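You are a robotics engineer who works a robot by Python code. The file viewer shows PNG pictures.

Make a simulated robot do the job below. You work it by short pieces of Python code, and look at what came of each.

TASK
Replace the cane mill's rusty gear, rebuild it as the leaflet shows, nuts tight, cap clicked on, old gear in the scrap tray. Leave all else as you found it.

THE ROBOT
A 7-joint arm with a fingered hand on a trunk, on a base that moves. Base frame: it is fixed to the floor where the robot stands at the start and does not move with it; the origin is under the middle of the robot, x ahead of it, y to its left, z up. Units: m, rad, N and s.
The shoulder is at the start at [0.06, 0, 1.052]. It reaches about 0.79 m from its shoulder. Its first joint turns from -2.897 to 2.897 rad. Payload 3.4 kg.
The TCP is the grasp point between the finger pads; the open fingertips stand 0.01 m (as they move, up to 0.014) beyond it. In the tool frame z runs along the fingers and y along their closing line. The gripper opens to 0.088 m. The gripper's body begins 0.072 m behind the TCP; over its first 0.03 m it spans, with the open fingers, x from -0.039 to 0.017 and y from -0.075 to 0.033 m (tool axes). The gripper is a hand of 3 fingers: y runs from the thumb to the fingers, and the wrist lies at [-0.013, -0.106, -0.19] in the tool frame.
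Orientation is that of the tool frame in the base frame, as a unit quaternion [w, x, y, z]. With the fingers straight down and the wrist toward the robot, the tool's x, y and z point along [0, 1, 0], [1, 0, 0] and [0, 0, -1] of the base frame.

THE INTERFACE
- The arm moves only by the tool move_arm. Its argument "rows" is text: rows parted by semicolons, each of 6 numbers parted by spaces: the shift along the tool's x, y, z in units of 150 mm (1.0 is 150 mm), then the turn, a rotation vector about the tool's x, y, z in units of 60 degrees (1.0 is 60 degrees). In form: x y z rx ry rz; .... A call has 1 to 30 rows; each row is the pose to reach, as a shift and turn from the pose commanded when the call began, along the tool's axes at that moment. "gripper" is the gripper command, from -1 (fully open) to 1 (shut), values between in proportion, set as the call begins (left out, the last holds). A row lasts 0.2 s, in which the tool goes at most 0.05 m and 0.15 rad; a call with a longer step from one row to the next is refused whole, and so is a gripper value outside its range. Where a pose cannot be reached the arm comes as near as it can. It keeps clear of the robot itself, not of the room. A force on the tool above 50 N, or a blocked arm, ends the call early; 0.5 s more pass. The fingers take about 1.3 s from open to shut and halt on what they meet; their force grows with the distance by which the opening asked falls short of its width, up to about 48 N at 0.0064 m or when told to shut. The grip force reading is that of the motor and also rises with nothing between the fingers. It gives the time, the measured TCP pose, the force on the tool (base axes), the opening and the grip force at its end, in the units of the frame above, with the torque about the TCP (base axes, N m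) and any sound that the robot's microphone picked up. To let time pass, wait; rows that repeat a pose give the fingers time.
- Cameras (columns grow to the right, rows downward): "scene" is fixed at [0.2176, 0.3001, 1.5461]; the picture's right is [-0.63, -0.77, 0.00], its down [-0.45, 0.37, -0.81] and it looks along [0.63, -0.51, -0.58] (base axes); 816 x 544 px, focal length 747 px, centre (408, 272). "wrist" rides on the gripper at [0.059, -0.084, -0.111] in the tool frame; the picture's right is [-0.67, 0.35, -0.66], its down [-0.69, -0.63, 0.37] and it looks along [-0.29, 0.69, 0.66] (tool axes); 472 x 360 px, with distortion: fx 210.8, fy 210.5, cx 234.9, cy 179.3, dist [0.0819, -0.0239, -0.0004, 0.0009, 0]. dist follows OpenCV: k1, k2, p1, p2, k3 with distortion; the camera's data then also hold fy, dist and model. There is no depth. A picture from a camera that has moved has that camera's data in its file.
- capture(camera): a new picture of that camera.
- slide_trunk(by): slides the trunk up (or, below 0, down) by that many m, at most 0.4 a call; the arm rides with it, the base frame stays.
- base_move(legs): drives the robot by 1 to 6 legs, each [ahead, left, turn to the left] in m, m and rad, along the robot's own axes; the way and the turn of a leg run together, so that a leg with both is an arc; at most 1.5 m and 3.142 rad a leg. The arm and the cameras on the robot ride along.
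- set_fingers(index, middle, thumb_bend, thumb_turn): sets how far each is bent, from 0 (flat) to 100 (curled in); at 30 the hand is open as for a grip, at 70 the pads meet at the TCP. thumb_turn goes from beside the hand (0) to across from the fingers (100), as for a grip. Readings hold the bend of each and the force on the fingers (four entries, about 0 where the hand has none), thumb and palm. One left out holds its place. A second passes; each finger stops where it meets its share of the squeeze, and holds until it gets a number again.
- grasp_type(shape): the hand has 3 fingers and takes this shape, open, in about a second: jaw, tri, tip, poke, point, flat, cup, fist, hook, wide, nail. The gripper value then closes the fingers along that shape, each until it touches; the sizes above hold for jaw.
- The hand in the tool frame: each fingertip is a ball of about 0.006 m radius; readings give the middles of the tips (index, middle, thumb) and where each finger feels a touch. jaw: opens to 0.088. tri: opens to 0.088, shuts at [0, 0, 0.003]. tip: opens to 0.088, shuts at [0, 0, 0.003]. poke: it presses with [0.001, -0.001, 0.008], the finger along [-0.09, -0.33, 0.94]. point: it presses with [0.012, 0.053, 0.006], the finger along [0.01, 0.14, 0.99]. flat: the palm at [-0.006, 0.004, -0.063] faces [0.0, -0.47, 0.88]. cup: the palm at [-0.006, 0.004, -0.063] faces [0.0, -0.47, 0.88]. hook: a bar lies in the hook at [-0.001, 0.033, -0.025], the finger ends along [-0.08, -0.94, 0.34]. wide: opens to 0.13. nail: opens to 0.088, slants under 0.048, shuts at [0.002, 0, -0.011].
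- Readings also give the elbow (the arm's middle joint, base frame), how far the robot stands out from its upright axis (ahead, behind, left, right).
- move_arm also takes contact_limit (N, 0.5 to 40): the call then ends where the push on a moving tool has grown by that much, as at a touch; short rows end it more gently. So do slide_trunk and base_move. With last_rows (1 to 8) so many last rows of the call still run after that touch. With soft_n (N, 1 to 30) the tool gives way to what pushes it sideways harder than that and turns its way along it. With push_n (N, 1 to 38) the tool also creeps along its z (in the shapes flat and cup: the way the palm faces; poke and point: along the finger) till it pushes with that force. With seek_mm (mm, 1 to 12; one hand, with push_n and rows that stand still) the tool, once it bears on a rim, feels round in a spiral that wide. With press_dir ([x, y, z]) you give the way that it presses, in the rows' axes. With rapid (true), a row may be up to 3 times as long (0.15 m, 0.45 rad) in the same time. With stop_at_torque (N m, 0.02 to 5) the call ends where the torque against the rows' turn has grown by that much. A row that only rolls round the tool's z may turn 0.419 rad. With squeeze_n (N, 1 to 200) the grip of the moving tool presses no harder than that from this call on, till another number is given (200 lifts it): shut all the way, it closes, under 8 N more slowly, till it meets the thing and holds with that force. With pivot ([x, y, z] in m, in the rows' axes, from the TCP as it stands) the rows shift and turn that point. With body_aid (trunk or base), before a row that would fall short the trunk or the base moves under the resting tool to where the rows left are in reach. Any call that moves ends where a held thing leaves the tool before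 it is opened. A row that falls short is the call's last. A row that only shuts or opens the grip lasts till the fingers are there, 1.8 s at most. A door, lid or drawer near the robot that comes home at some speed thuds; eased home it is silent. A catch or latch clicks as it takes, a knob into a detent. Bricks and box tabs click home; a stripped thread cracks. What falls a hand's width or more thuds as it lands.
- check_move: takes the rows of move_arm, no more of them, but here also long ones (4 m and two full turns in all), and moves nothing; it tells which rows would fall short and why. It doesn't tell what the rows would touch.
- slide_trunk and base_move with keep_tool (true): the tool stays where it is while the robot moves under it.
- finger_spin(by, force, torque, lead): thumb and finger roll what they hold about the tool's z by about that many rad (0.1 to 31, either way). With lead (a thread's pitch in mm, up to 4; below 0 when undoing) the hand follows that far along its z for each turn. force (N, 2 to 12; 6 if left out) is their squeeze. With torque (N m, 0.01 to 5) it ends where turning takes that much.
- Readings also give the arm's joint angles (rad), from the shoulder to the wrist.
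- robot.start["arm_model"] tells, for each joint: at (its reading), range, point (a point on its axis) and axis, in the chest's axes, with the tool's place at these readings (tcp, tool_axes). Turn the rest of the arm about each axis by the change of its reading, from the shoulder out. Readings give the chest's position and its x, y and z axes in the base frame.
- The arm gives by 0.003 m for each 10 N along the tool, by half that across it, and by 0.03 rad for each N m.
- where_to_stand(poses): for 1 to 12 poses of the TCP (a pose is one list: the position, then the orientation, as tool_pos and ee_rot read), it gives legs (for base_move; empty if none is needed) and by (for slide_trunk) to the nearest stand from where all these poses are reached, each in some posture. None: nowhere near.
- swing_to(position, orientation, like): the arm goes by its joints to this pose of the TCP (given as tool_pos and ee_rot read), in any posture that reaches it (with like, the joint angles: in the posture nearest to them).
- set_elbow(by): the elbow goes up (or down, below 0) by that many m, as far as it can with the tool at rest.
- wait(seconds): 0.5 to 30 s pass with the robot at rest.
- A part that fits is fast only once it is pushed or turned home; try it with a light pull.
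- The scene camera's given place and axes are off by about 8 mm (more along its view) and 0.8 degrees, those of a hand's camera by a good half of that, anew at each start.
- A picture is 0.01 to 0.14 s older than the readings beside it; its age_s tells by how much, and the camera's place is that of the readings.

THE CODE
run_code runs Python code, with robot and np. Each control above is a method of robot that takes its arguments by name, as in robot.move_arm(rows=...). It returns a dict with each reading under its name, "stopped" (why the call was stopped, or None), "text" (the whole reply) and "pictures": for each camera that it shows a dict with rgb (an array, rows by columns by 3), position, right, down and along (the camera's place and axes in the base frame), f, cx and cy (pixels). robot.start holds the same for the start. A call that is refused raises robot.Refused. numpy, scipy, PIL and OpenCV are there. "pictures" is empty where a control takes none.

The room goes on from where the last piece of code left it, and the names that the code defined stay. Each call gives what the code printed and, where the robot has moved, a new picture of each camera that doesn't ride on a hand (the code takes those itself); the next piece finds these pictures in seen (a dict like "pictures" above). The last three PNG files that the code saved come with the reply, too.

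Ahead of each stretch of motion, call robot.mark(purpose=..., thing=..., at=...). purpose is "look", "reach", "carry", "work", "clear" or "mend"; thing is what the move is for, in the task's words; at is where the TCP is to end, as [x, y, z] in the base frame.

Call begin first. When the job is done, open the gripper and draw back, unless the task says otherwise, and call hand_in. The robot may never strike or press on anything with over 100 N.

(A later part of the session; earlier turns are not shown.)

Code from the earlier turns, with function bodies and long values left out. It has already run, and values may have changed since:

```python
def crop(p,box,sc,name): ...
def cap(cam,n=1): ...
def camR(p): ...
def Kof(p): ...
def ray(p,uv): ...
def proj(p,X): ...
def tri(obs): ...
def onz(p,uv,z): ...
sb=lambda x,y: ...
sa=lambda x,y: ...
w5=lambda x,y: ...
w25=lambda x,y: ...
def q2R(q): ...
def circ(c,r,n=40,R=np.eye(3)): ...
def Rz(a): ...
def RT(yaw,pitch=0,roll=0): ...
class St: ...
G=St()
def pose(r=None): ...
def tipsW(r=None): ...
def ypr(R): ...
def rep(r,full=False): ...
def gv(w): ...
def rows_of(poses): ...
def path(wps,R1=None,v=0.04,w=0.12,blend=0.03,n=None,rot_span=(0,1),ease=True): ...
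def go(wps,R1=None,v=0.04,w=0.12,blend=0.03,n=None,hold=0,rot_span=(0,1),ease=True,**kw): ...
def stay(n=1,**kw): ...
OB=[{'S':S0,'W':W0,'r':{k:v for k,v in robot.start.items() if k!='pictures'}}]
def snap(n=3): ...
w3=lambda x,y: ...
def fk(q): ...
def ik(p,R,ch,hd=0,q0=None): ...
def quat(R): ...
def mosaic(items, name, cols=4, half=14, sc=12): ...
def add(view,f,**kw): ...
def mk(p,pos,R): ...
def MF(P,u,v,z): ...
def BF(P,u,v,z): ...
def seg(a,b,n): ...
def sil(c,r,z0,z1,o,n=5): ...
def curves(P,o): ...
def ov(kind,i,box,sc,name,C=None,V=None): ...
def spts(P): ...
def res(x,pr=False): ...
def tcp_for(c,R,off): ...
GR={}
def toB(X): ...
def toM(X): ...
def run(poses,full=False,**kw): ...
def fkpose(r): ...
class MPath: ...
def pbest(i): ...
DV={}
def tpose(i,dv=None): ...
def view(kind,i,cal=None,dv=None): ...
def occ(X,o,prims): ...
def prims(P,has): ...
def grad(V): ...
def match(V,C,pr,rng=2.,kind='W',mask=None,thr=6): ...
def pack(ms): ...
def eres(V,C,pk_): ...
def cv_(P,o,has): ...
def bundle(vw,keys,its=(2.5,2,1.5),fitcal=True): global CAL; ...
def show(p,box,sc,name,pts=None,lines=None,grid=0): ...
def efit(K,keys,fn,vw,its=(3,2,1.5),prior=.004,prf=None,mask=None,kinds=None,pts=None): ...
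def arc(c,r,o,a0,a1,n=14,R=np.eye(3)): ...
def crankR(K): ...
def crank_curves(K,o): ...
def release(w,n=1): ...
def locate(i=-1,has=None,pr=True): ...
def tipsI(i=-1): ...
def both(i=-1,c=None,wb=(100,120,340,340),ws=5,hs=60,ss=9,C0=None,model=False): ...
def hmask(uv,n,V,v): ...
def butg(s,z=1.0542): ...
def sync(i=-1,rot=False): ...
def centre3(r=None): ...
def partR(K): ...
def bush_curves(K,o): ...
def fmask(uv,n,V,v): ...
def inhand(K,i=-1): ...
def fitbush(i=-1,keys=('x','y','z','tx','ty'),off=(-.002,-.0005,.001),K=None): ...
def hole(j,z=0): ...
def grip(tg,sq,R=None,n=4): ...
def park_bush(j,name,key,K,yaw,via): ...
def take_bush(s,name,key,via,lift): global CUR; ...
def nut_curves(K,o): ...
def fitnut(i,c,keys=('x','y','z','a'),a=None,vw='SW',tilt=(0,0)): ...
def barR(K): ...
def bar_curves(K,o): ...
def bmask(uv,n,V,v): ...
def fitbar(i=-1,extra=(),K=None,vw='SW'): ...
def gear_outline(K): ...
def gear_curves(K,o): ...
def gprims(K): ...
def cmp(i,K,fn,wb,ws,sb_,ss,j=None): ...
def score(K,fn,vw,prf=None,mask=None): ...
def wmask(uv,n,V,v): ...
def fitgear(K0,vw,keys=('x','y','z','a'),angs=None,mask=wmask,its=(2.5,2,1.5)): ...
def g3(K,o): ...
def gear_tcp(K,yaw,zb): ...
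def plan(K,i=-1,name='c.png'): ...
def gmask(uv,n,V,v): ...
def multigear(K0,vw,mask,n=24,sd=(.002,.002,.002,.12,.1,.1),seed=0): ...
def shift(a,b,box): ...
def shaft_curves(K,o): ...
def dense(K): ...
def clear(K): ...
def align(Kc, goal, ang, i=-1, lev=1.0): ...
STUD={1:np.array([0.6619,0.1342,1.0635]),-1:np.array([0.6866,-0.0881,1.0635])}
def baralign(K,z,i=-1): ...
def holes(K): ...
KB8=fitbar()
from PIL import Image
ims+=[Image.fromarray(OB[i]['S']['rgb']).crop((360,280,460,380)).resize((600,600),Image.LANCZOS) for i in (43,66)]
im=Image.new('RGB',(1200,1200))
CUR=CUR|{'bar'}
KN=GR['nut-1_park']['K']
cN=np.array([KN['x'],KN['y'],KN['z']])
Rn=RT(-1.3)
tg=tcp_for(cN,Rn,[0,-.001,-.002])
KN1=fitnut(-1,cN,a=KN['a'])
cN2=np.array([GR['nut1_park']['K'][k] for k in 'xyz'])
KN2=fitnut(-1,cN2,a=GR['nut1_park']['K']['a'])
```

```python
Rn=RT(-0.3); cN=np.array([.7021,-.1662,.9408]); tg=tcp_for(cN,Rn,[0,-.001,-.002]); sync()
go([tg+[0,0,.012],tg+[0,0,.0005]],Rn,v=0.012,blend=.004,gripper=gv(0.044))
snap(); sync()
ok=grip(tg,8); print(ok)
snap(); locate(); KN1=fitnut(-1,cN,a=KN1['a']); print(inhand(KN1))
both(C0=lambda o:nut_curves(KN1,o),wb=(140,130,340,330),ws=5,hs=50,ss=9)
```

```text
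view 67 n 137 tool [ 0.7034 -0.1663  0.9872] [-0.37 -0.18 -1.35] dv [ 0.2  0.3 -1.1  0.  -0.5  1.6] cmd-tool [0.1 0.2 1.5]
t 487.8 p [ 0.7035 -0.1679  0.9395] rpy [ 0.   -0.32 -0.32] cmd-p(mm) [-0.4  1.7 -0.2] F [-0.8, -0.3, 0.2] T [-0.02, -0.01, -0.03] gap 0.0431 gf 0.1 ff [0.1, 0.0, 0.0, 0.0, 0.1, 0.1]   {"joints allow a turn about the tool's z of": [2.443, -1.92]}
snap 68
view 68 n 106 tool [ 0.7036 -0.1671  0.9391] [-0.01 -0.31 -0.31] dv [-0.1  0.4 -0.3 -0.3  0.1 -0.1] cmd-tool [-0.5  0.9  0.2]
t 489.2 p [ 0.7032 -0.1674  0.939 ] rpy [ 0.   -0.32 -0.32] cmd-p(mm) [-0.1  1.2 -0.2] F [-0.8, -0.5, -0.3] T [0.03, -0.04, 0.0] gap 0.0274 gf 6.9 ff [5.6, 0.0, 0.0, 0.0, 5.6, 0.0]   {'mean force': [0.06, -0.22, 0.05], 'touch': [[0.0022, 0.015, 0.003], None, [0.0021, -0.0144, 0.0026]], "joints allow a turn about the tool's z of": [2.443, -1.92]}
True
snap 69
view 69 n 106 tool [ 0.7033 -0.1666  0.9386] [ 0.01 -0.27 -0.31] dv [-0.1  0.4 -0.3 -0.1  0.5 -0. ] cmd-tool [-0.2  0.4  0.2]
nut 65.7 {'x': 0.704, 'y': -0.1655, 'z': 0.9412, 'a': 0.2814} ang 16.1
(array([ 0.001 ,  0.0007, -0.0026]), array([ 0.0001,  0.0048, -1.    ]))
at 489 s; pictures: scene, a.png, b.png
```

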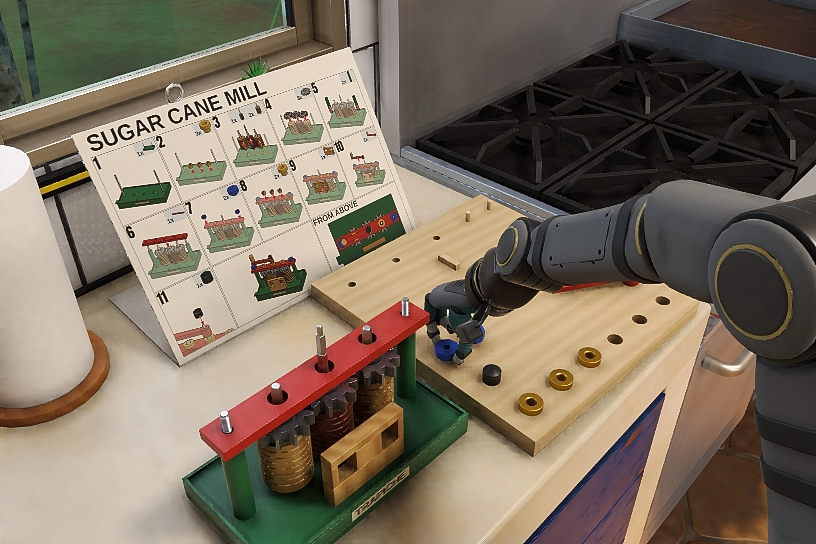

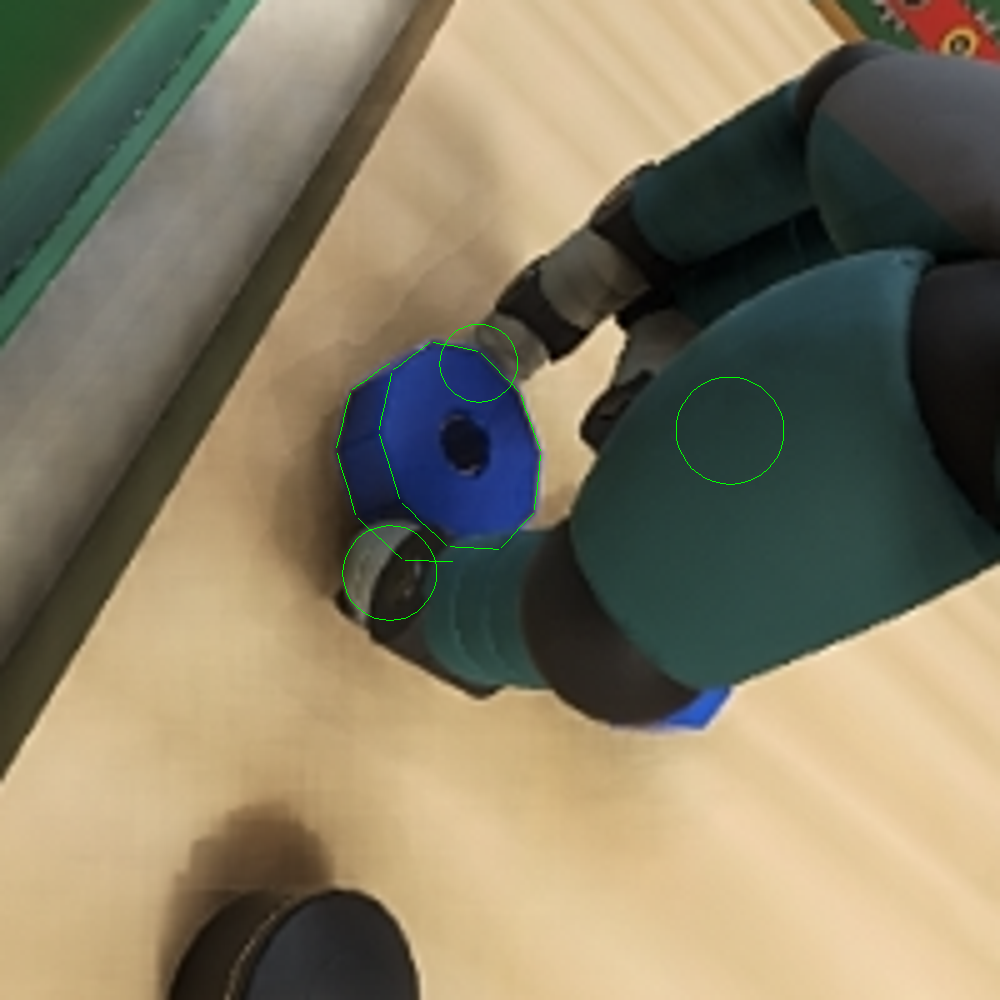

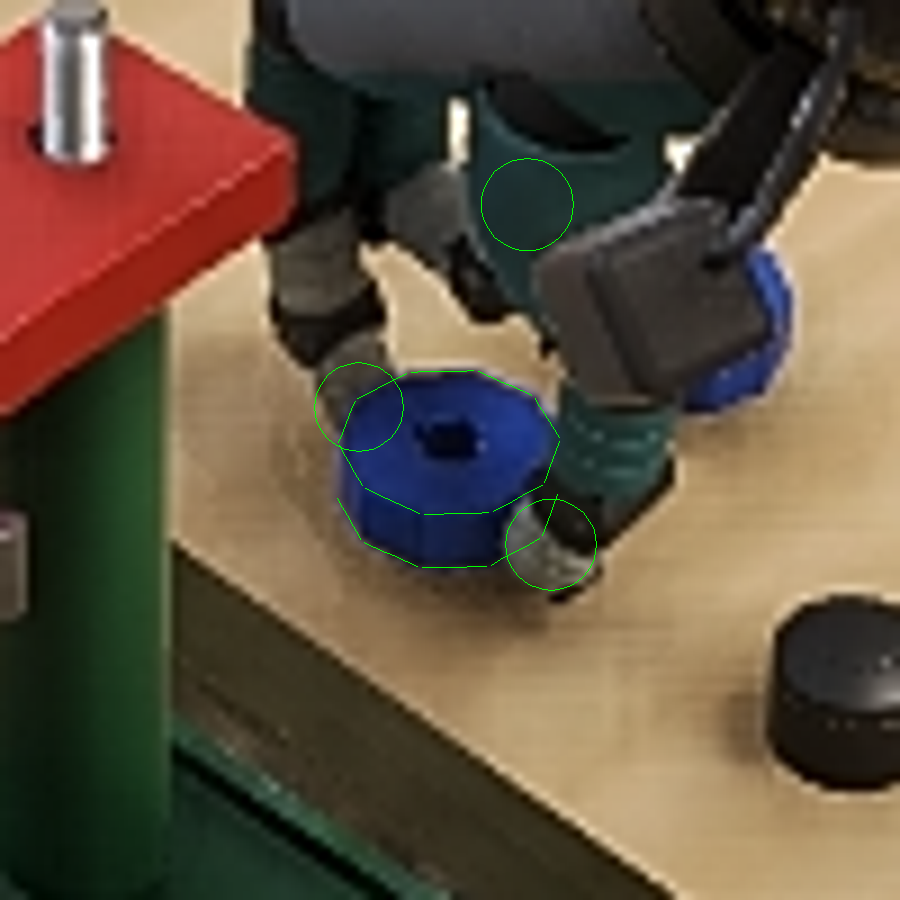

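```python
Rn=RT(75); tg=tcp_for(np.r_[STUD[-1][:2],1.0845],Rn,[.001,.0005,-.0026])
robot.mark(purpose='carry',thing='nut',at=[tg[0],tg[1],1.063])
go([np.r_[G.cp[:2],1.105],np.r_[tg[:2],1.105],tg],Rn,v=0.035,w=0.14,blend=[0.04,0.02],rot_span=(.1,.93))
snap(); p,R=locate(); c=p+R@np.array([.001,.0005,-.0026]); KN1=fitnut(-1,c,keys=('x','y','z','a','tx','ty'),a=KN1['a']+np.radians(75.3)); print(inhand(KN1))
def nutbot(K): return np.array([K['x'],K['y'],K['z']])-partR(K)[:,2]*.016
print((nutbot(KN1)-STUD[-1])*1000)
both(C0=lambda o:{**nut_curves(KN1,o),'st':circ(STUD[-1],.004)},wb=(140,130,340,330),ws=5,hs=50,ss=9)
```

```text
t 492.8 p [ 0.6868 -0.0884  1.0821] rpy [ 0.01 -0.11 75.07] cmd-p(mm) [ 0.6 -0.4 -0.2] F [-0.2, 0.0, -0.2] T [-0.01, -0.01, 0.03] gap 0.0248 gf 3.5 ff [3.3, 0.1, 0.0, 0.0, 3.2, 0.0]   {'touch': [[0.0026, 0.0153, 0.0034], None, [0.0017, -0.0149, 0.0031]], "joints allow a turn about the tool's z of": [3.316, -0.524]}
snap 70
view 70 n 281 tool [ 0.6861 -0.0897  1.0819] [ 0.04 -0.09 74.94] dv [ 0.1 -0.6 -0.1 -0.5  1.3 -1.9] cmd-tool [1.4 0.8 0. ]
nut 76.2 {'x': 0.6851, 'y': -0.088, 'z': 1.0835, 'a': 1.6077, 'tx': -0.0252, 'ty': -0.0175} ang 20.1
(array([ 0.0014,  0.0013, -0.0016]), array([ 0.0241,  0.0215, -0.9995]))
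[-1.2377 -0.3374  3.9984]
at 493 s; pictures: scene, a.png, b.png
```

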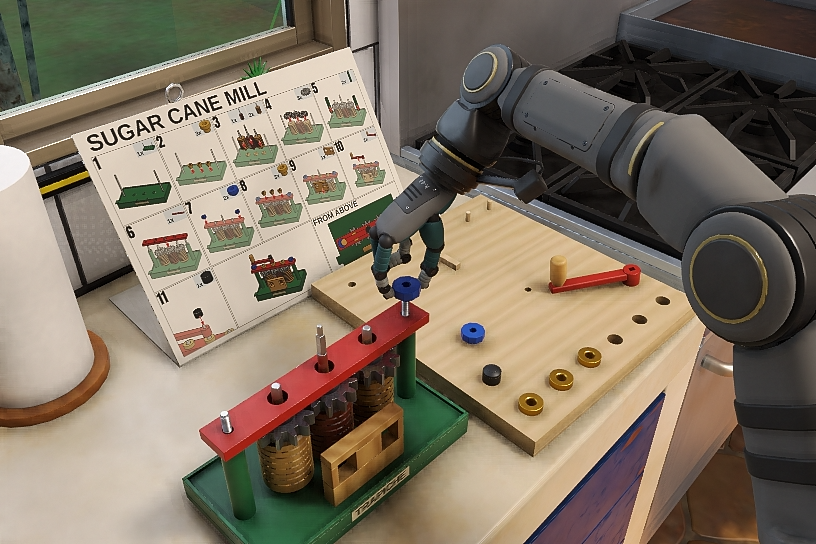

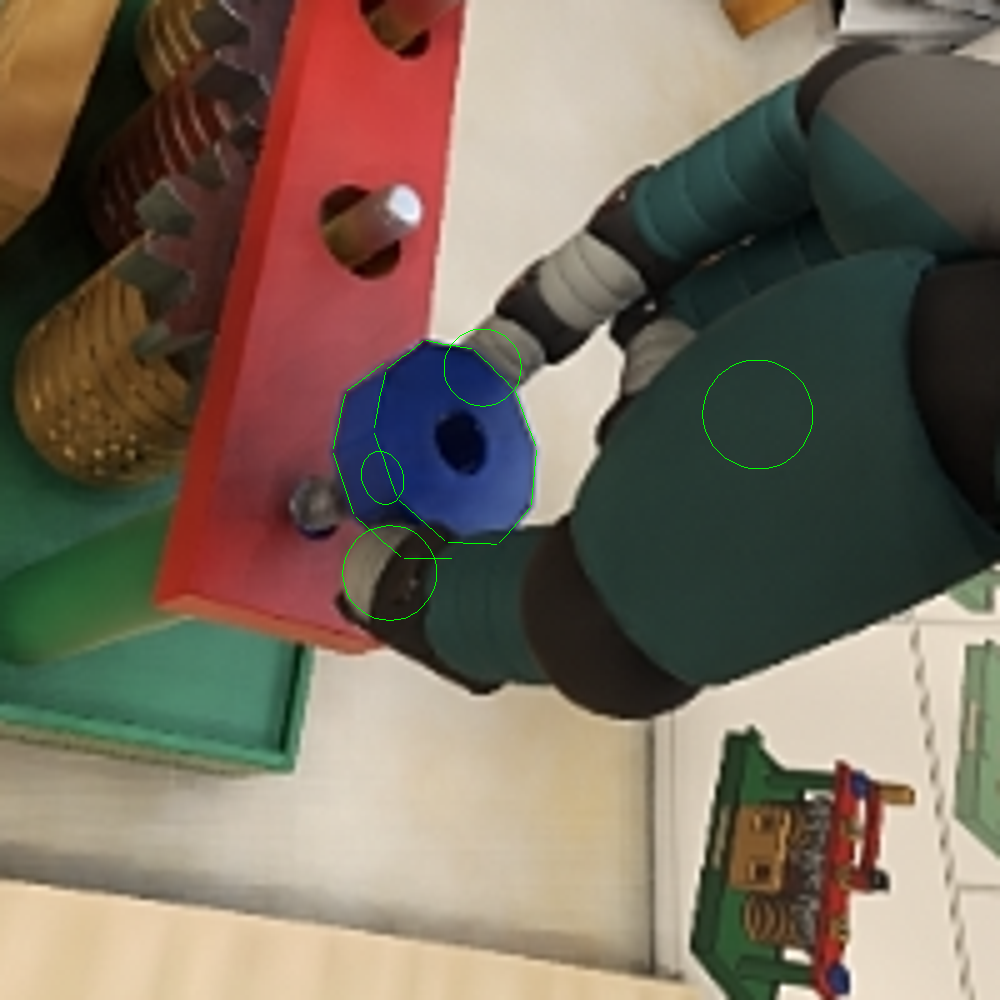

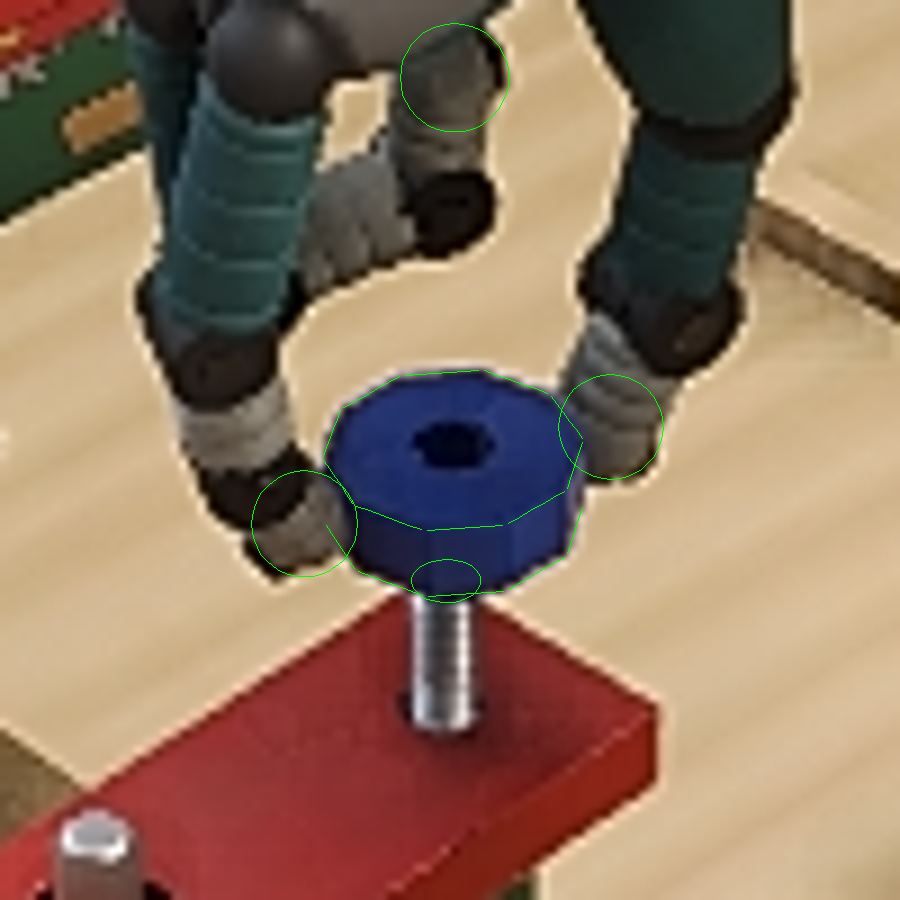

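```python
for i in range(31,41):
    r=OB[i]['r']; p,R=tpose(i); print(i,r['time_s'],p,ypr(R).round(1),i in DV)
    if np.linalg.norm(p[:2]-STUD[-1][:2])<.01 or np.linalg.norm(p[:2]-STUD[1][:2])<.01:
        s=-1 if p[1]<0 else 1
        z=1.0602 if p[2]>1.085 and r['finger_gap']>.04 else p[2]+.001
        K=fitnut(i,np.r_[STUD[s][:2],z]); print('   ',inhand(K,i)[0])
```

```text
31 89.1 [ 0.6865 -0.0879  1.0918] [-0.   0.2  5.9] True
nut 114.5 {'x': 0.6864, 'y': -0.088, 'z': 1.0603, 'a': 0.1137} ang 6.5
    [-0.0001 -0.      0.0315]
32 90.8 [ 0.6877 -0.0883  1.0583] [-0.   0.2  6. ] True
nut 100.8 {'x': 0.6863, 'y': -0.0878, 'z': 1.0604, 'a': 0.1129} ang 6.5
    [ 0.0006 -0.0014 -0.0021]
33 109.8 [ 0.6871 -0.0877  1.0586] [-0.5 -0.2 66.1] True
nut 84.0 {'x': 0.6867, 'y': -0.0883, 'z': 1.0605, 'a': 0.0542} ang 3.1
    [ 0.0001 -0.0007 -0.0019]
34 184.4 [ 0.6857 -0.089   1.0638] [-1.1 -0.4 95.6] True
nut 70.7 {'x': 0.6868, 'y': -0.0885, 'z': 1.0636, 'a': 0.3213} ang 18.4
    [-0.0011  0.0004  0.0002]
35 244.2 [ 0.6871 -0.0892  1.0711] [-0.4  0.2 85.6] True
nut 66.4 {'x': 0.6872, 'y': -0.089, 'z': 1.0714, 'a': 0.1344} ang 7.7
    [-0.0001  0.0001 -0.0003]
36 250.9 [ 0.7018 -0.1656  0.9407] [-0.   0.  19.9] True
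37 256.8 [0.6617 0.1346 1.0587] [ -0.2  -0.  -19.7] True
nut 61.8 {'x': 0.6619, 'y': 0.1344, 'z': 1.0601, 'a': 0.0877} ang 5.0
    [-0.0001  0.0003 -0.0014]
38 322.0 [0.6623 0.1331 1.0627] [ -1.   -0.2 109.8] True
nut 81.7 {'x': 0.662, 'y': 0.1337, 'z': 1.0632, 'a': -0.0582} ang 32.7
    [ 0.      0.0006 -0.0005]
39 380.3 [0.6617 0.1336 1.0711] [ -0.6  -0.3 109.3] True
nut 58.2 {'x': 0.6622, 'y': 0.1331, 'z': 1.0721, 'a': -0.0269} ang 34.5
    [-0.0004 -0.0006 -0.001 ]
40 389.8 [ 0.7069 -0.2105  0.9402] [-0.2  0.  10.2] True
at 493 s; pictures: none, as the robot has not moved
```

```python
a=G.cp+[.0012,.0002,-.002]; b=np.r_[a[:2],1.0615]
go([a,b],v=0.003,blend=.0005,ease=False,contact_limit=2)
snap(); p,R=locate(); c=p+R@np.array([.0014,.0013,-.0016]); KN1=fitnut(-1,c,a=KN1['a']); print(inhand(KN1))
both(C0=lambda o:{**nut_curves(KN1,o),'st':circ(STUD[-1],.004)},wb=(140,130,340,330),ws=5,hs=50,ss=9)
```

```text
t 495.2 p [ 0.6875 -0.0879  1.0623] rpy [-0.1  -0.13 74.94] cmd-p(mm) [ 1.1 -0.7  0. ] F [-0.9, 0.1, 1.7] T [-0.03, 0.0, 0.03] gap 0.0251 gf 3.8 ff [4.5, 0.0, 0.0, 0.1, 4.6, 0.0] STOP stopped in row 7: the force on the tool changed by as much as was asked; the commanded pose now lies on the row's line, as far along as the tool got {'touch': [[0.0017, 0.0148, 0.003], None, [0.0005, -0.0149, 0.0027]], "joints allow a turn about the tool's z of": [3.491, -0.698], 'stopped in row 7': "the force on the tool changed by as much as was asked; the commanded pose now lies on the row's line, as far along as the tool got"}
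snap 71
view 71 n 271 tool [ 0.6876 -0.0892  1.0622] [-0.   -0.07 74.83] dv [ 0.4 -0.9  0.3 -0.2  1.2 -0.9] cmd-tool [1.1 0.6 0.1]
nut 63.6 {'x': 0.6865, 'y': -0.0886, 'z': 1.065, 'a': 1.6077} ang 20.1
(array([ 0.0012,  0.0004, -0.0027]), array([-0.    ,  0.0013, -1.    ]))
at 495 s; pictures: scene, a.png, b.png
```

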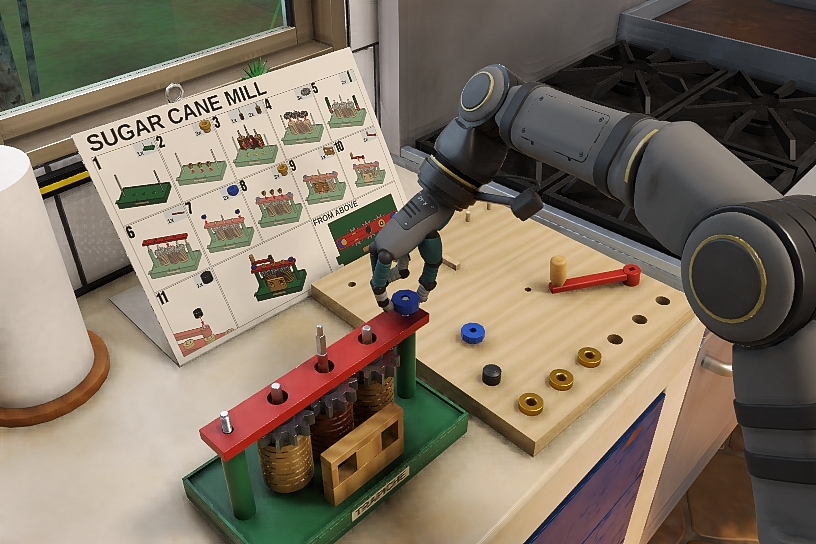

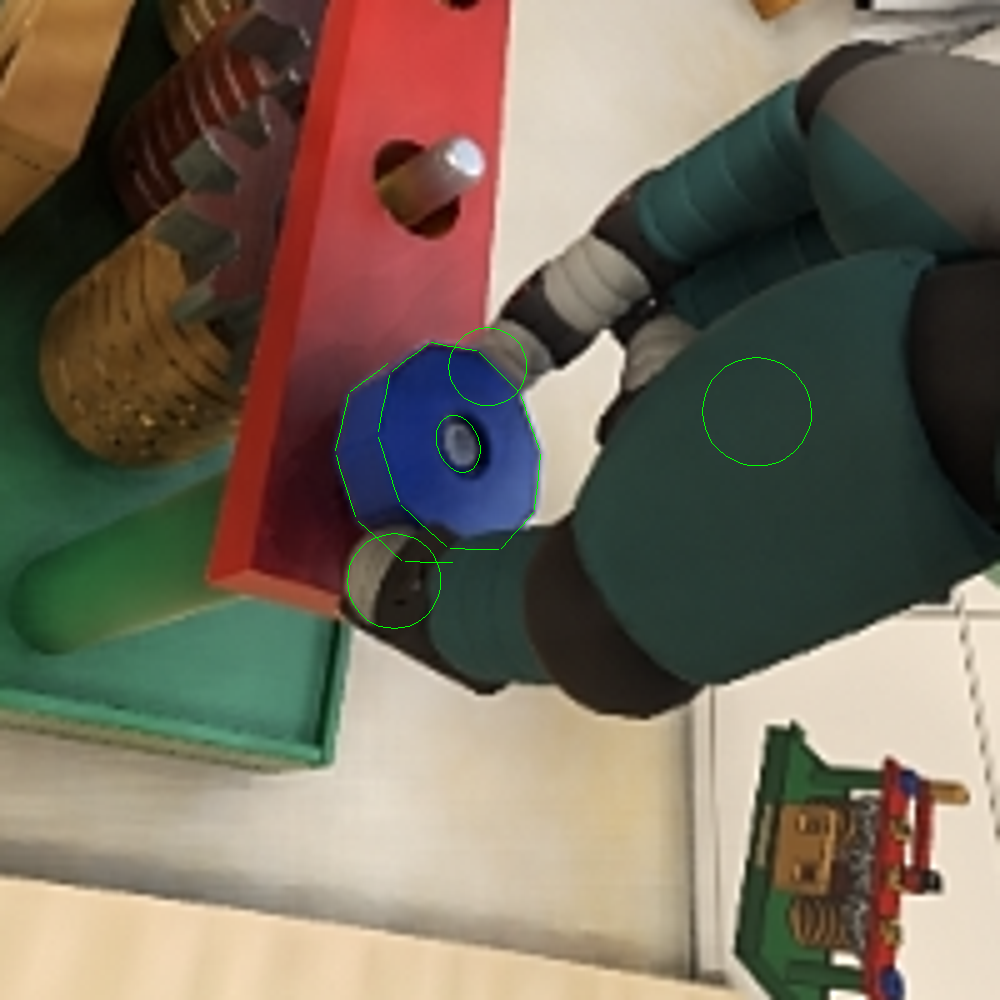

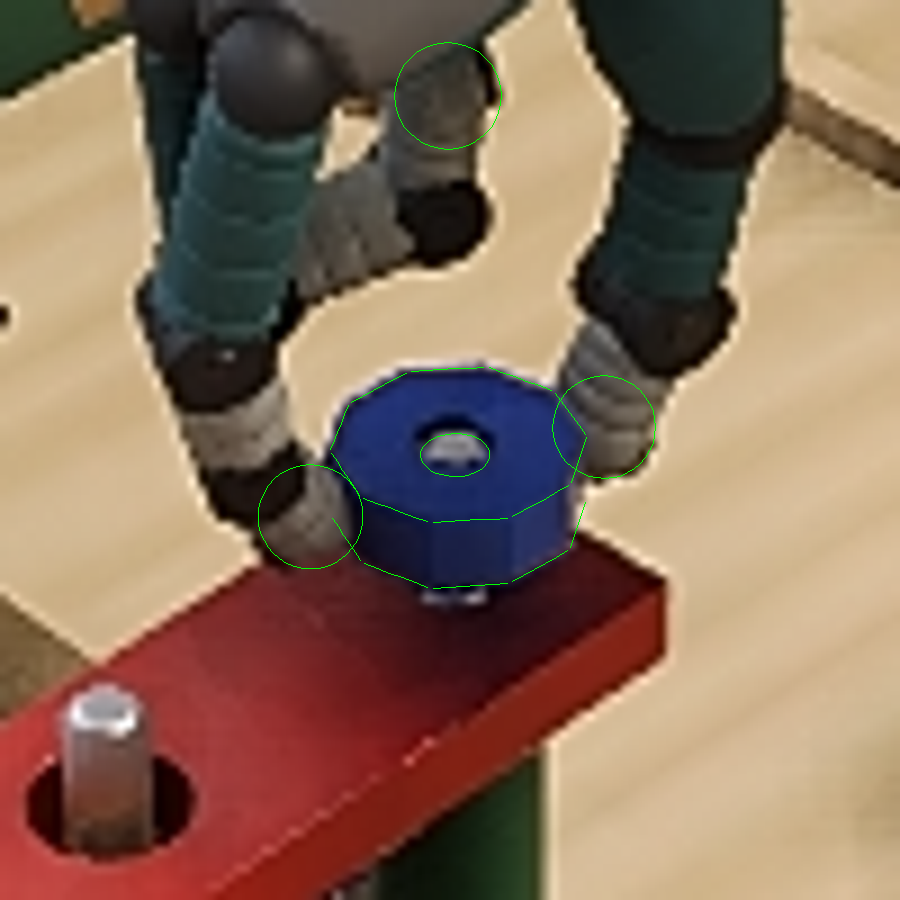

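```python
robot.mark(purpose='work',thing='nut',at=[STUD[-1][0],STUD[-1][1],1.0578])
r=robot.finger_spin(by=31,force=8,lead=1.25,torque=0.2); rep(r)
G.cp,G.cR=pose(r); snap(); p,R=sync(); G.cR=R
KN1=fitnut(-1,np.r_[STUD[-1][:2],p[2]+.0025]); print(inhand(KN1))
both(C0=lambda o:{**nut_curves(KN1,o),'st':circ(STUD[-1],.004)},wb=(140,130,340,330),ws=5,hs=50,ss=9)
```

```text
t 554.5 p [ 0.6879 -0.0894  1.0587] rpy [-0.1  -0.13 74.94] cmd-p(mm) [0.7 0.8 3.6] F [0.2, 0.3, 0.4] T [-0.01, 0.01, -0.05] gap 0.0341 gf 0.1 ff [0.1, 0.1, 0.0, 0.1, 0.0, 0.1]   {'fingers rolled': 19.932, 'strokes': 30}
snap 72
view 72 n 270 tool [ 0.6871 -0.0897  1.059 ] [-0.05 -0.05 74.88] dv [-0.3 -0.5 -0.4 -0.6  1.1 -0.3] cmd-tool [ 0.8  0.3 -0.3]
nut 78.3 {'x': 0.6863, 'y': -0.0885, 'z': 1.06, 'a': 0.3921} ang 22.5
(array([ 0.0011,  0.001 , -0.001 ]), array([-0.0009,  0.0009, -1.    ]))
at 554 s; pictures: scene, a.png, b.png
```

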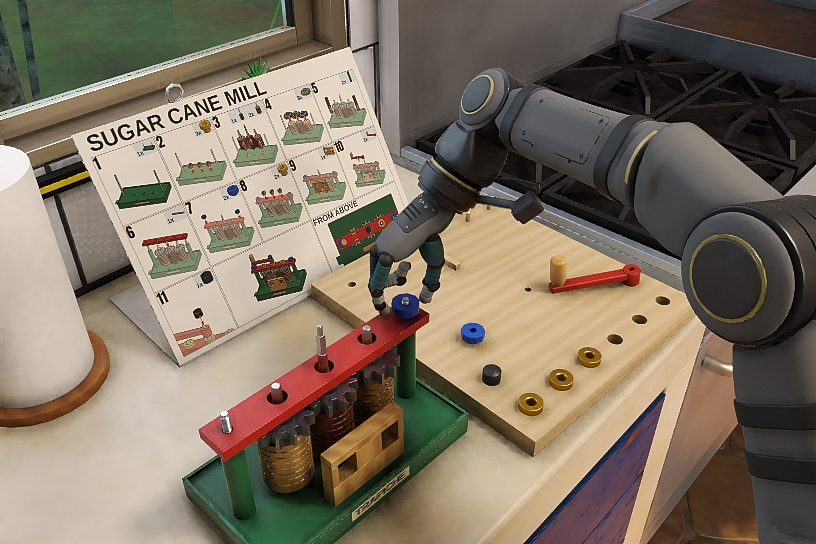

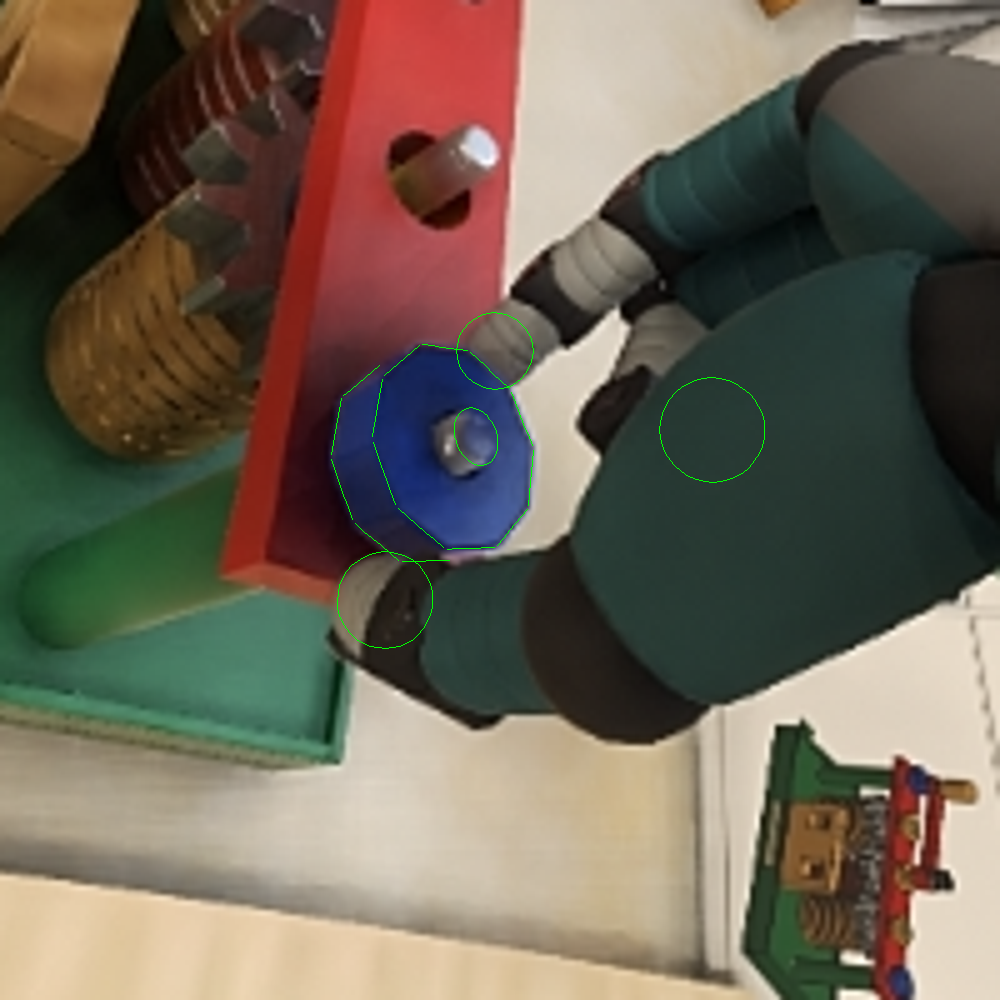

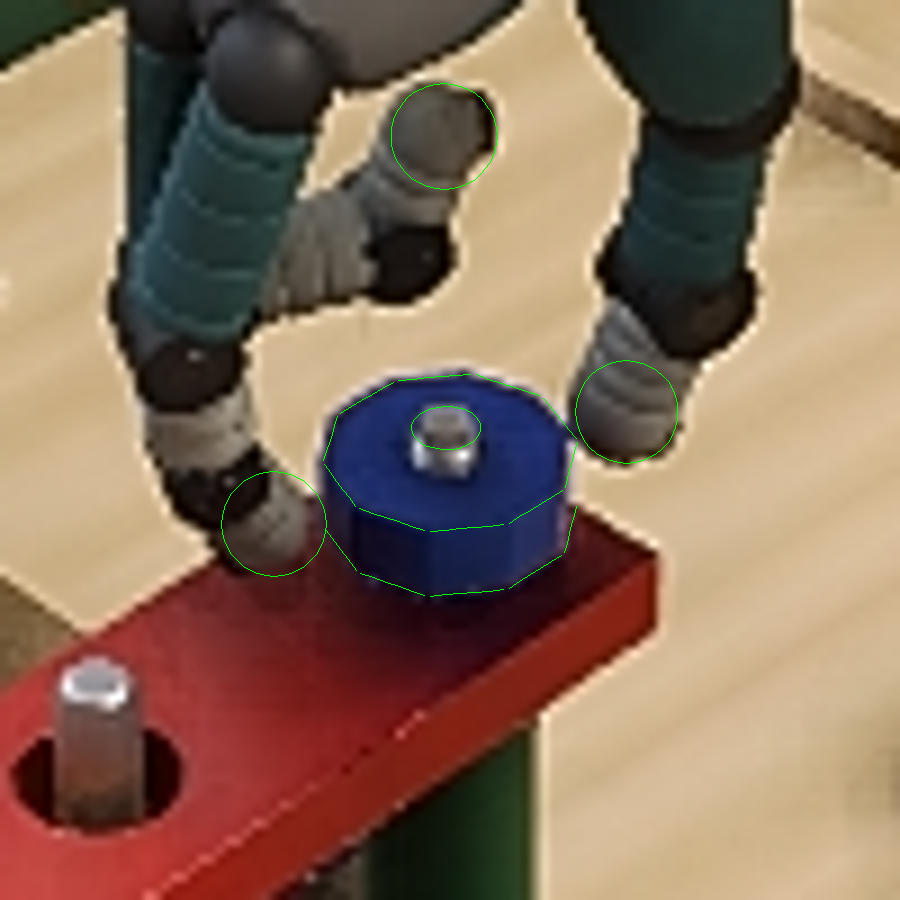

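```python
r=robot.finger_spin(by=12,force=8,lead=1.25,torque=0.2); rep(r); print(r['text'][-300:])
G.cp,G.cR=pose(r); snap(); p,R=sync(); G.cR=R
KN1=fitnut(-1,np.r_[STUD[-1][:2],1.0602]); print(inhand(KN1))
both(C0=lambda o:{**nut_curves(KN1,o),'st':circ(STUD[-1],.004)},wb=(140,130,340,330),ws=5,hs=50,ss=9)
```

```text
t 581.8 p [ 0.6658 -0.0944  1.0585] rpy [   0.33    0.09 -119.66] cmd-p(mm) [21.3  4.7  0.5] F [-2.1, -1.5, 0.5] T [0.01, 0.01, -0.04] gap 0.0 gf 8.8 ff [0.0, 0.0, 0.0, 0.1, 0.1, 0.0] STOP the grip shut on nothing {'mean force': [-4.46, 0.27, 0.03], 'fingers rolled': 3.142, 'strokes': 4}
p): [-0.527, 0.063]
robot x, y, heading: [0.162, -0.0678, -0.002]
stands out: [0.626, 0.274, 0.269, 0.268]
chest position: [0.1627, -0.0678, 1.0529]
chest axes: [[1.0, -0.0014, 0.0003], [0.0014, 1.0, -0.0004], [-0.0003, 0.0004, 1.0]]
fingers rolled: 3.142
strokes: 4
stopped: the grip shut on nothing
snap 73
view 73 n 181 tool [ 0.6665 -0.0945  1.0582] [   0.4     0.17 -119.58] dv [-0.   0.5 -0.   0.9 -1.3  1.6] cmd-tool [-0.7  0.1  0.3]
nut 66.0 {'x': 0.6869, 'y': -0.0882, 'z': 1.0598, 'a': 0.4183} ang 24.0
(array([ 0.0147, -0.0156, -0.0015]), array([ 0.007, -0.003, -1.   ]))
at 582 s; pictures: scene, a.png, b.png
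```

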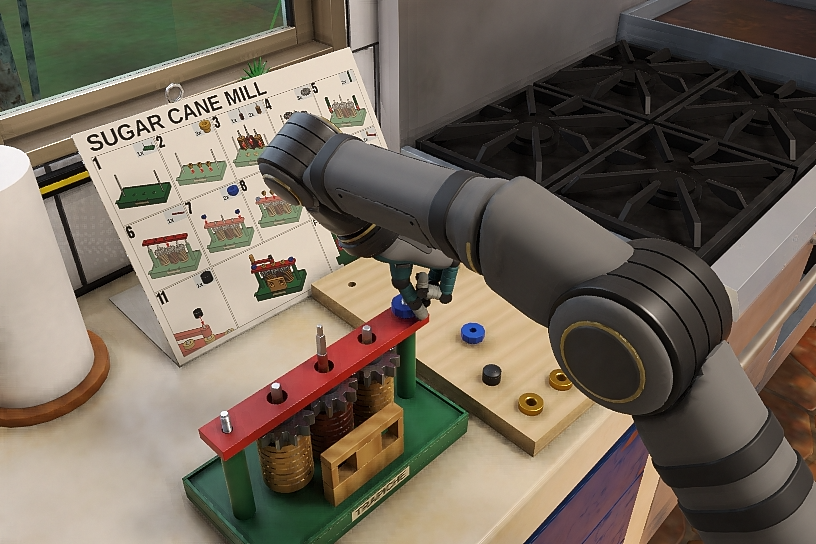

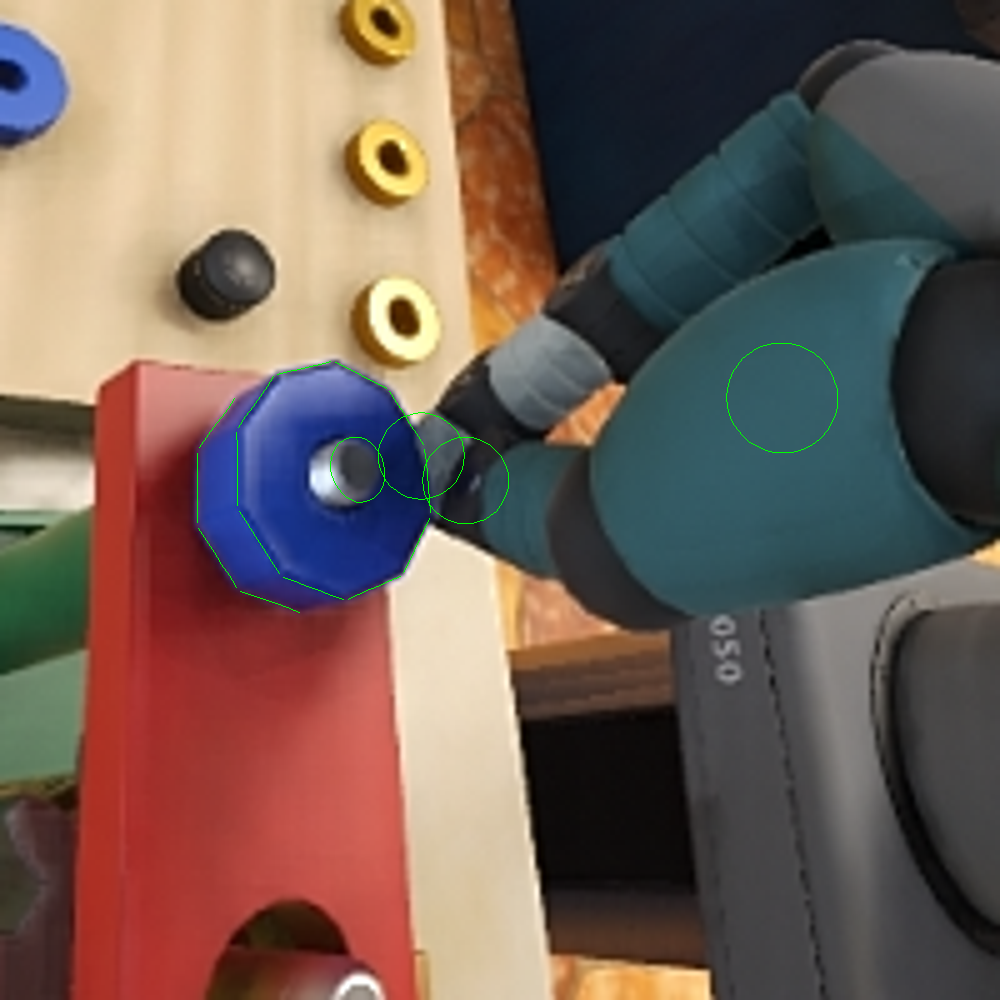

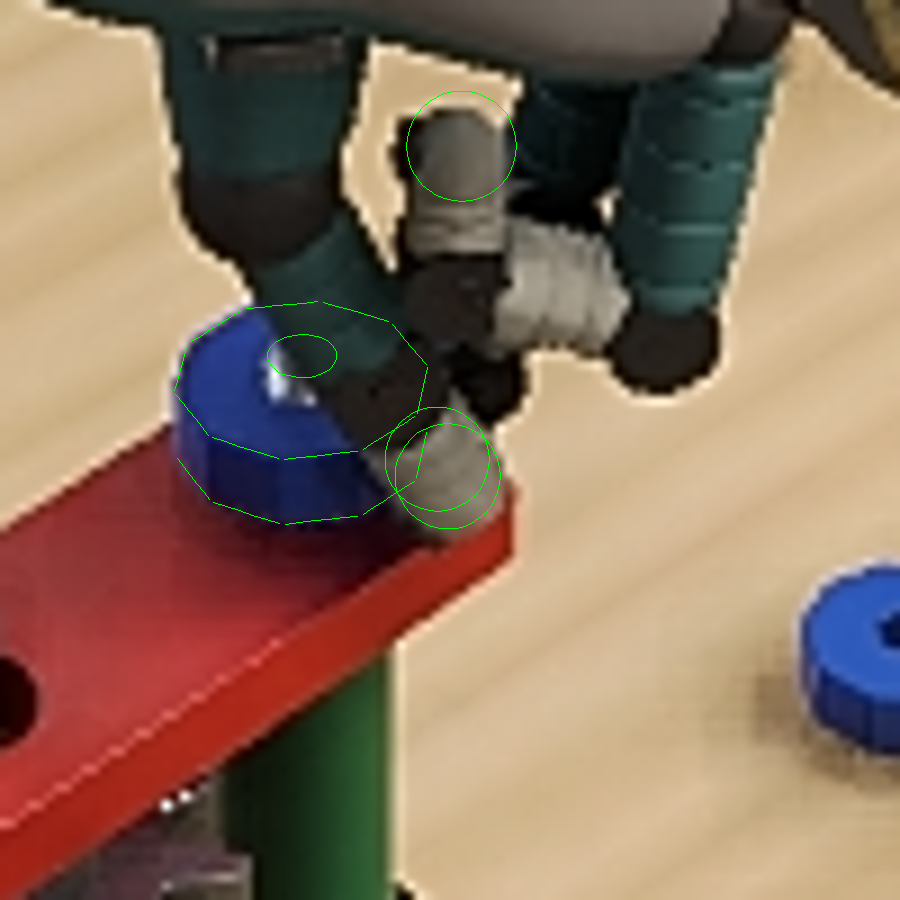

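```python
print(G.r['text'])
A=OB[72]['S']['rgb'].astype(float); B=OB[73]['S']['rgb'].astype(float)
import cv2
def shift(A,B,box):
    a=cv2.cvtColor(A[box[1]:box[3],box[0]:box[2]].astype(np.float32),cv2.COLOR_RGB2GRAY); b=cv2.cvtColor(B[box[1]:box[3],box[0]:box[2]].astype(np.float32),cv2.COLOR_RGB2GRAY)
    w=np.eye(2,3,dtype=np.float32); cc,w=cv2.findTransformECC(a,b,w,cv2.MOTION_TRANSLATION,(3,100,1e-6),None,1); return w[:,2].round(2),round(cc,3)
for nm,box in dict(baseL=(175,460,260,540),baseR=(420,385,475,445),barL=(195,400,260,460),guide=(320,410,410,500),leaf=(90,130,230,260)).items(): print(nm,shift(A,B,box))
ims=[Image.fromarray(OB[i]['S']['rgb']).crop((375,275,440,340)).resize((520,520),Image.LANCZOS) for i in (0,71,72,73)]
im=Image.new('RGB',(1040,1040)); [im.paste(x,((k%2)*520,(k//2)*520)) for k,x in enumerate(ims)]; im.save('a.png')
```

```text
time_s: 581.8
tool_pos: [0.6658, -0.0944, 1.0585]
ee_rot: [0.0, 0.967, -0.256, 0.003]
force: [-2.1, -1.5, 0.5]
mean force: [-4.46, 0.27, 0.03]
ft_torque: [0.01, 0.01, -0.04]
finger_gap: 0.0
gripper_force: 8.8
shape: tip
bend: [72.0, 100.0, 72.0, 100.0]
finger forces: [0.0, 0.0, 0.0, 0.1, 0.1, 0.0]
fingertips: [[0.0033, -0.0017, 0.0032], [-0.0067, -0.0014, -0.0492], [-0.0032, -0.0017, 0.0004]]
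joint angles: [-0.19, 0.616, -0.068, 1.058, -0.485, 1.85, 2.173]
elbow: [0.3952, -0.0395, 1.2487]
trunk travel left (down, up): [-0.527, 0.063]
robot x, y, heading: [0.162, -0.0678, -0.002]
stands out: [0.626, 0.274, 0.269, 0.268]
chest position: [0.1627, -0.0678, 1.0529]
chest axes: [[1.0, -0.0014, 0.0003], [0.0014, 1.0, -0.0004], [-0.0003, 0.0004, 1.0]]
fingers rolled: 3.142
strokes: 4
stopped: the grip shut on nothing
baseL (array([ 0.02, -0.04], dtype=float32), 0.979)
baseR (array([0.02, 0.  ], dtype=float32), 0.993)
barL (array([-0.08, -0.07], dtype=float32), 0.977)
guide (array([ 0.13, -0.16], dtype=float32), 0.929)
leaf (array([-0., -0.], dtype=float32), 0.996)
at 582 s; pictures: a.png
```

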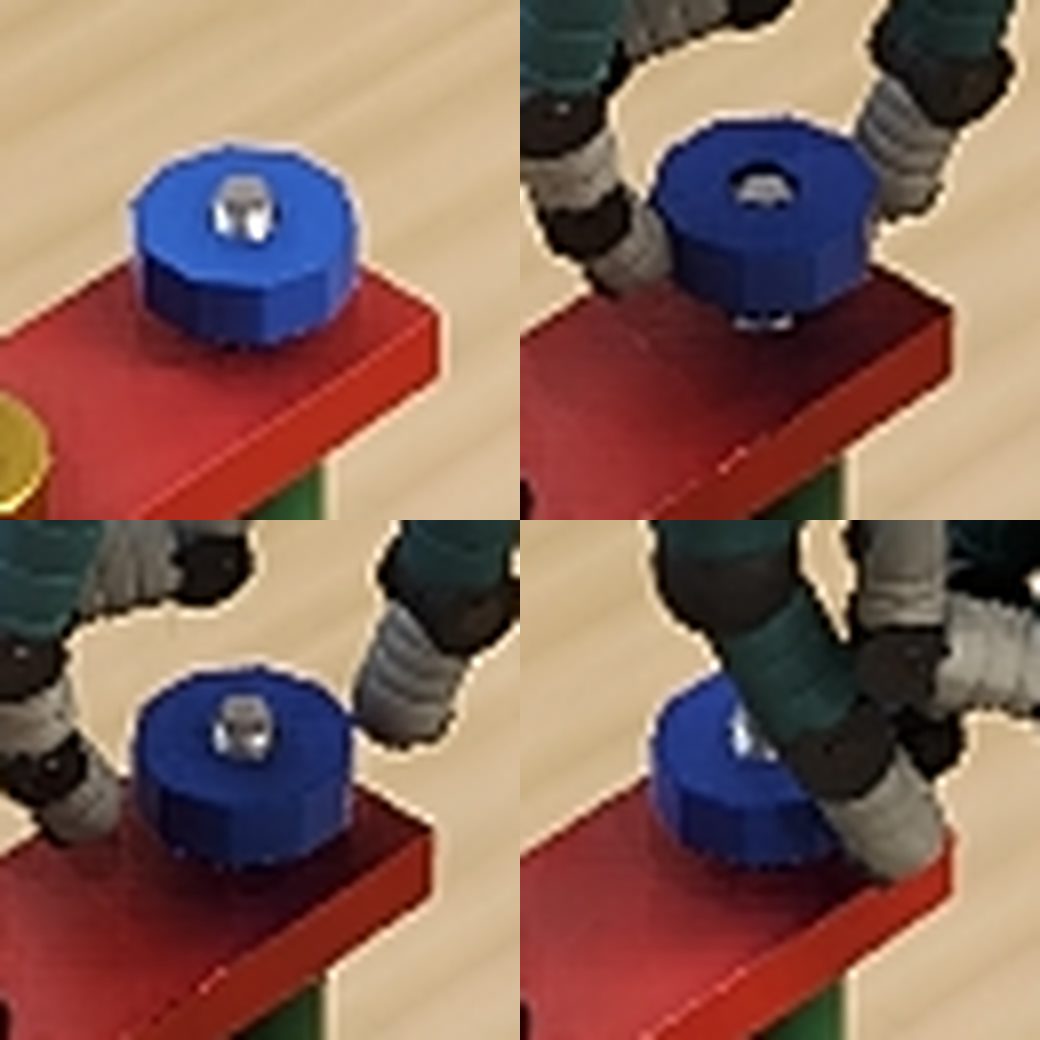

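```python
Rn=RT(6); cN=np.r_[STUD[-1][:2],1.0602]; tg=tcp_for(cN,Rn,[-.002,-.0008,-.002])
robot.mark(purpose='mend',thing='nut',at=list(tg))
go([G.cp+[-.004,0,.026],tg+[0,0,.03]],Rn,v=0.02,w=0.148,blend=.012,rot_span=(.12,1),n=30,ease=False)
rep(robot.grasp_type(shape='jaw'))
snap(); sync()
go([tg+[0,0,.012],tg+[0,0,.0005]],Rn,v=0.01,blend=.004,gripper=gv(0.046))
snap(); locate(); KN1=fitnut(-1,cN,a=KN1['a']); print(inhand(KN1))
both(C0=lambda o:{**nut_curves(KN1,o),'st':circ(STUD[-1],.004)},wb=(140,130,340,330),ws=5,hs=50,ss=9)
```

```text
t 589.1 p [ 0.6871 -0.0858  1.0894] rpy [ 0.23 -0.26  6.16] cmd-p(mm) [ 0.1 -0.2 -1.2] F [0.3, -0.2, 1.1] T [-0.02, 0.0, 0.01] gap 0.0 gf 7.7 ff [0.0, 0.1, 0.0, 0.0, 0.0, 0.0]   {"joints allow a turn about the tool's z of": [2.094, -1.745]}
t 590.0 p [ 0.6875 -0.0857  1.0892] rpy [ 0.23 -0.26  6.16] cmd-p(mm) [-0.3 -0.3 -1. ] F [0.1, 0.0, -1.2] T [-0.01, 0.0, -0.01] gap 0.0772 gf 0.1 ff [0.0, 0.0, 0.0, 0.1, 0.0, 0.1]   
snap 74
view 74 n 172 tool [ 0.6858 -0.0852  1.0891] [ 0.2  -0.18  6.12] dv [-1.4 -0.   0.  -0.6  0.6  0.1] cmd-tool [ 1.3 -0.8 -0.9]
t 593.3 p [ 0.689  -0.0857  1.0566] rpy [ 0.23 -0.26  6.16] cmd-p(mm) [-1.8 -0.3  2.1] F [0.1, -0.1, -0.3] T [-0.01, -0.02, 0.03] gap 0.0451 gf 0.0 ff [0.0, 0.0, 0.0, 0.0, 0.1, 0.1]   {"joints allow a turn about the tool's z of": [2.269, -1.92]}
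snap 75
view 75 n 158 tool [ 0.6879 -0.0858  1.0577] [ 0.22 -0.19  6.12] dv [-1.   0.6  0.6 -0.2  0.4 -0.4] cmd-tool [-0.8 -0.2  1. ]
nut 78.6 {'x': 0.6858, 'y': -0.0875, 'z': 1.0606, 'a': 0.3917} ang 22.4
(array([-0.0014, -0.0023, -0.003 ]), array([ 0.0038,  0.0033, -1.    ]))
at 593 s; pictures: scene, a.png, b.png
```

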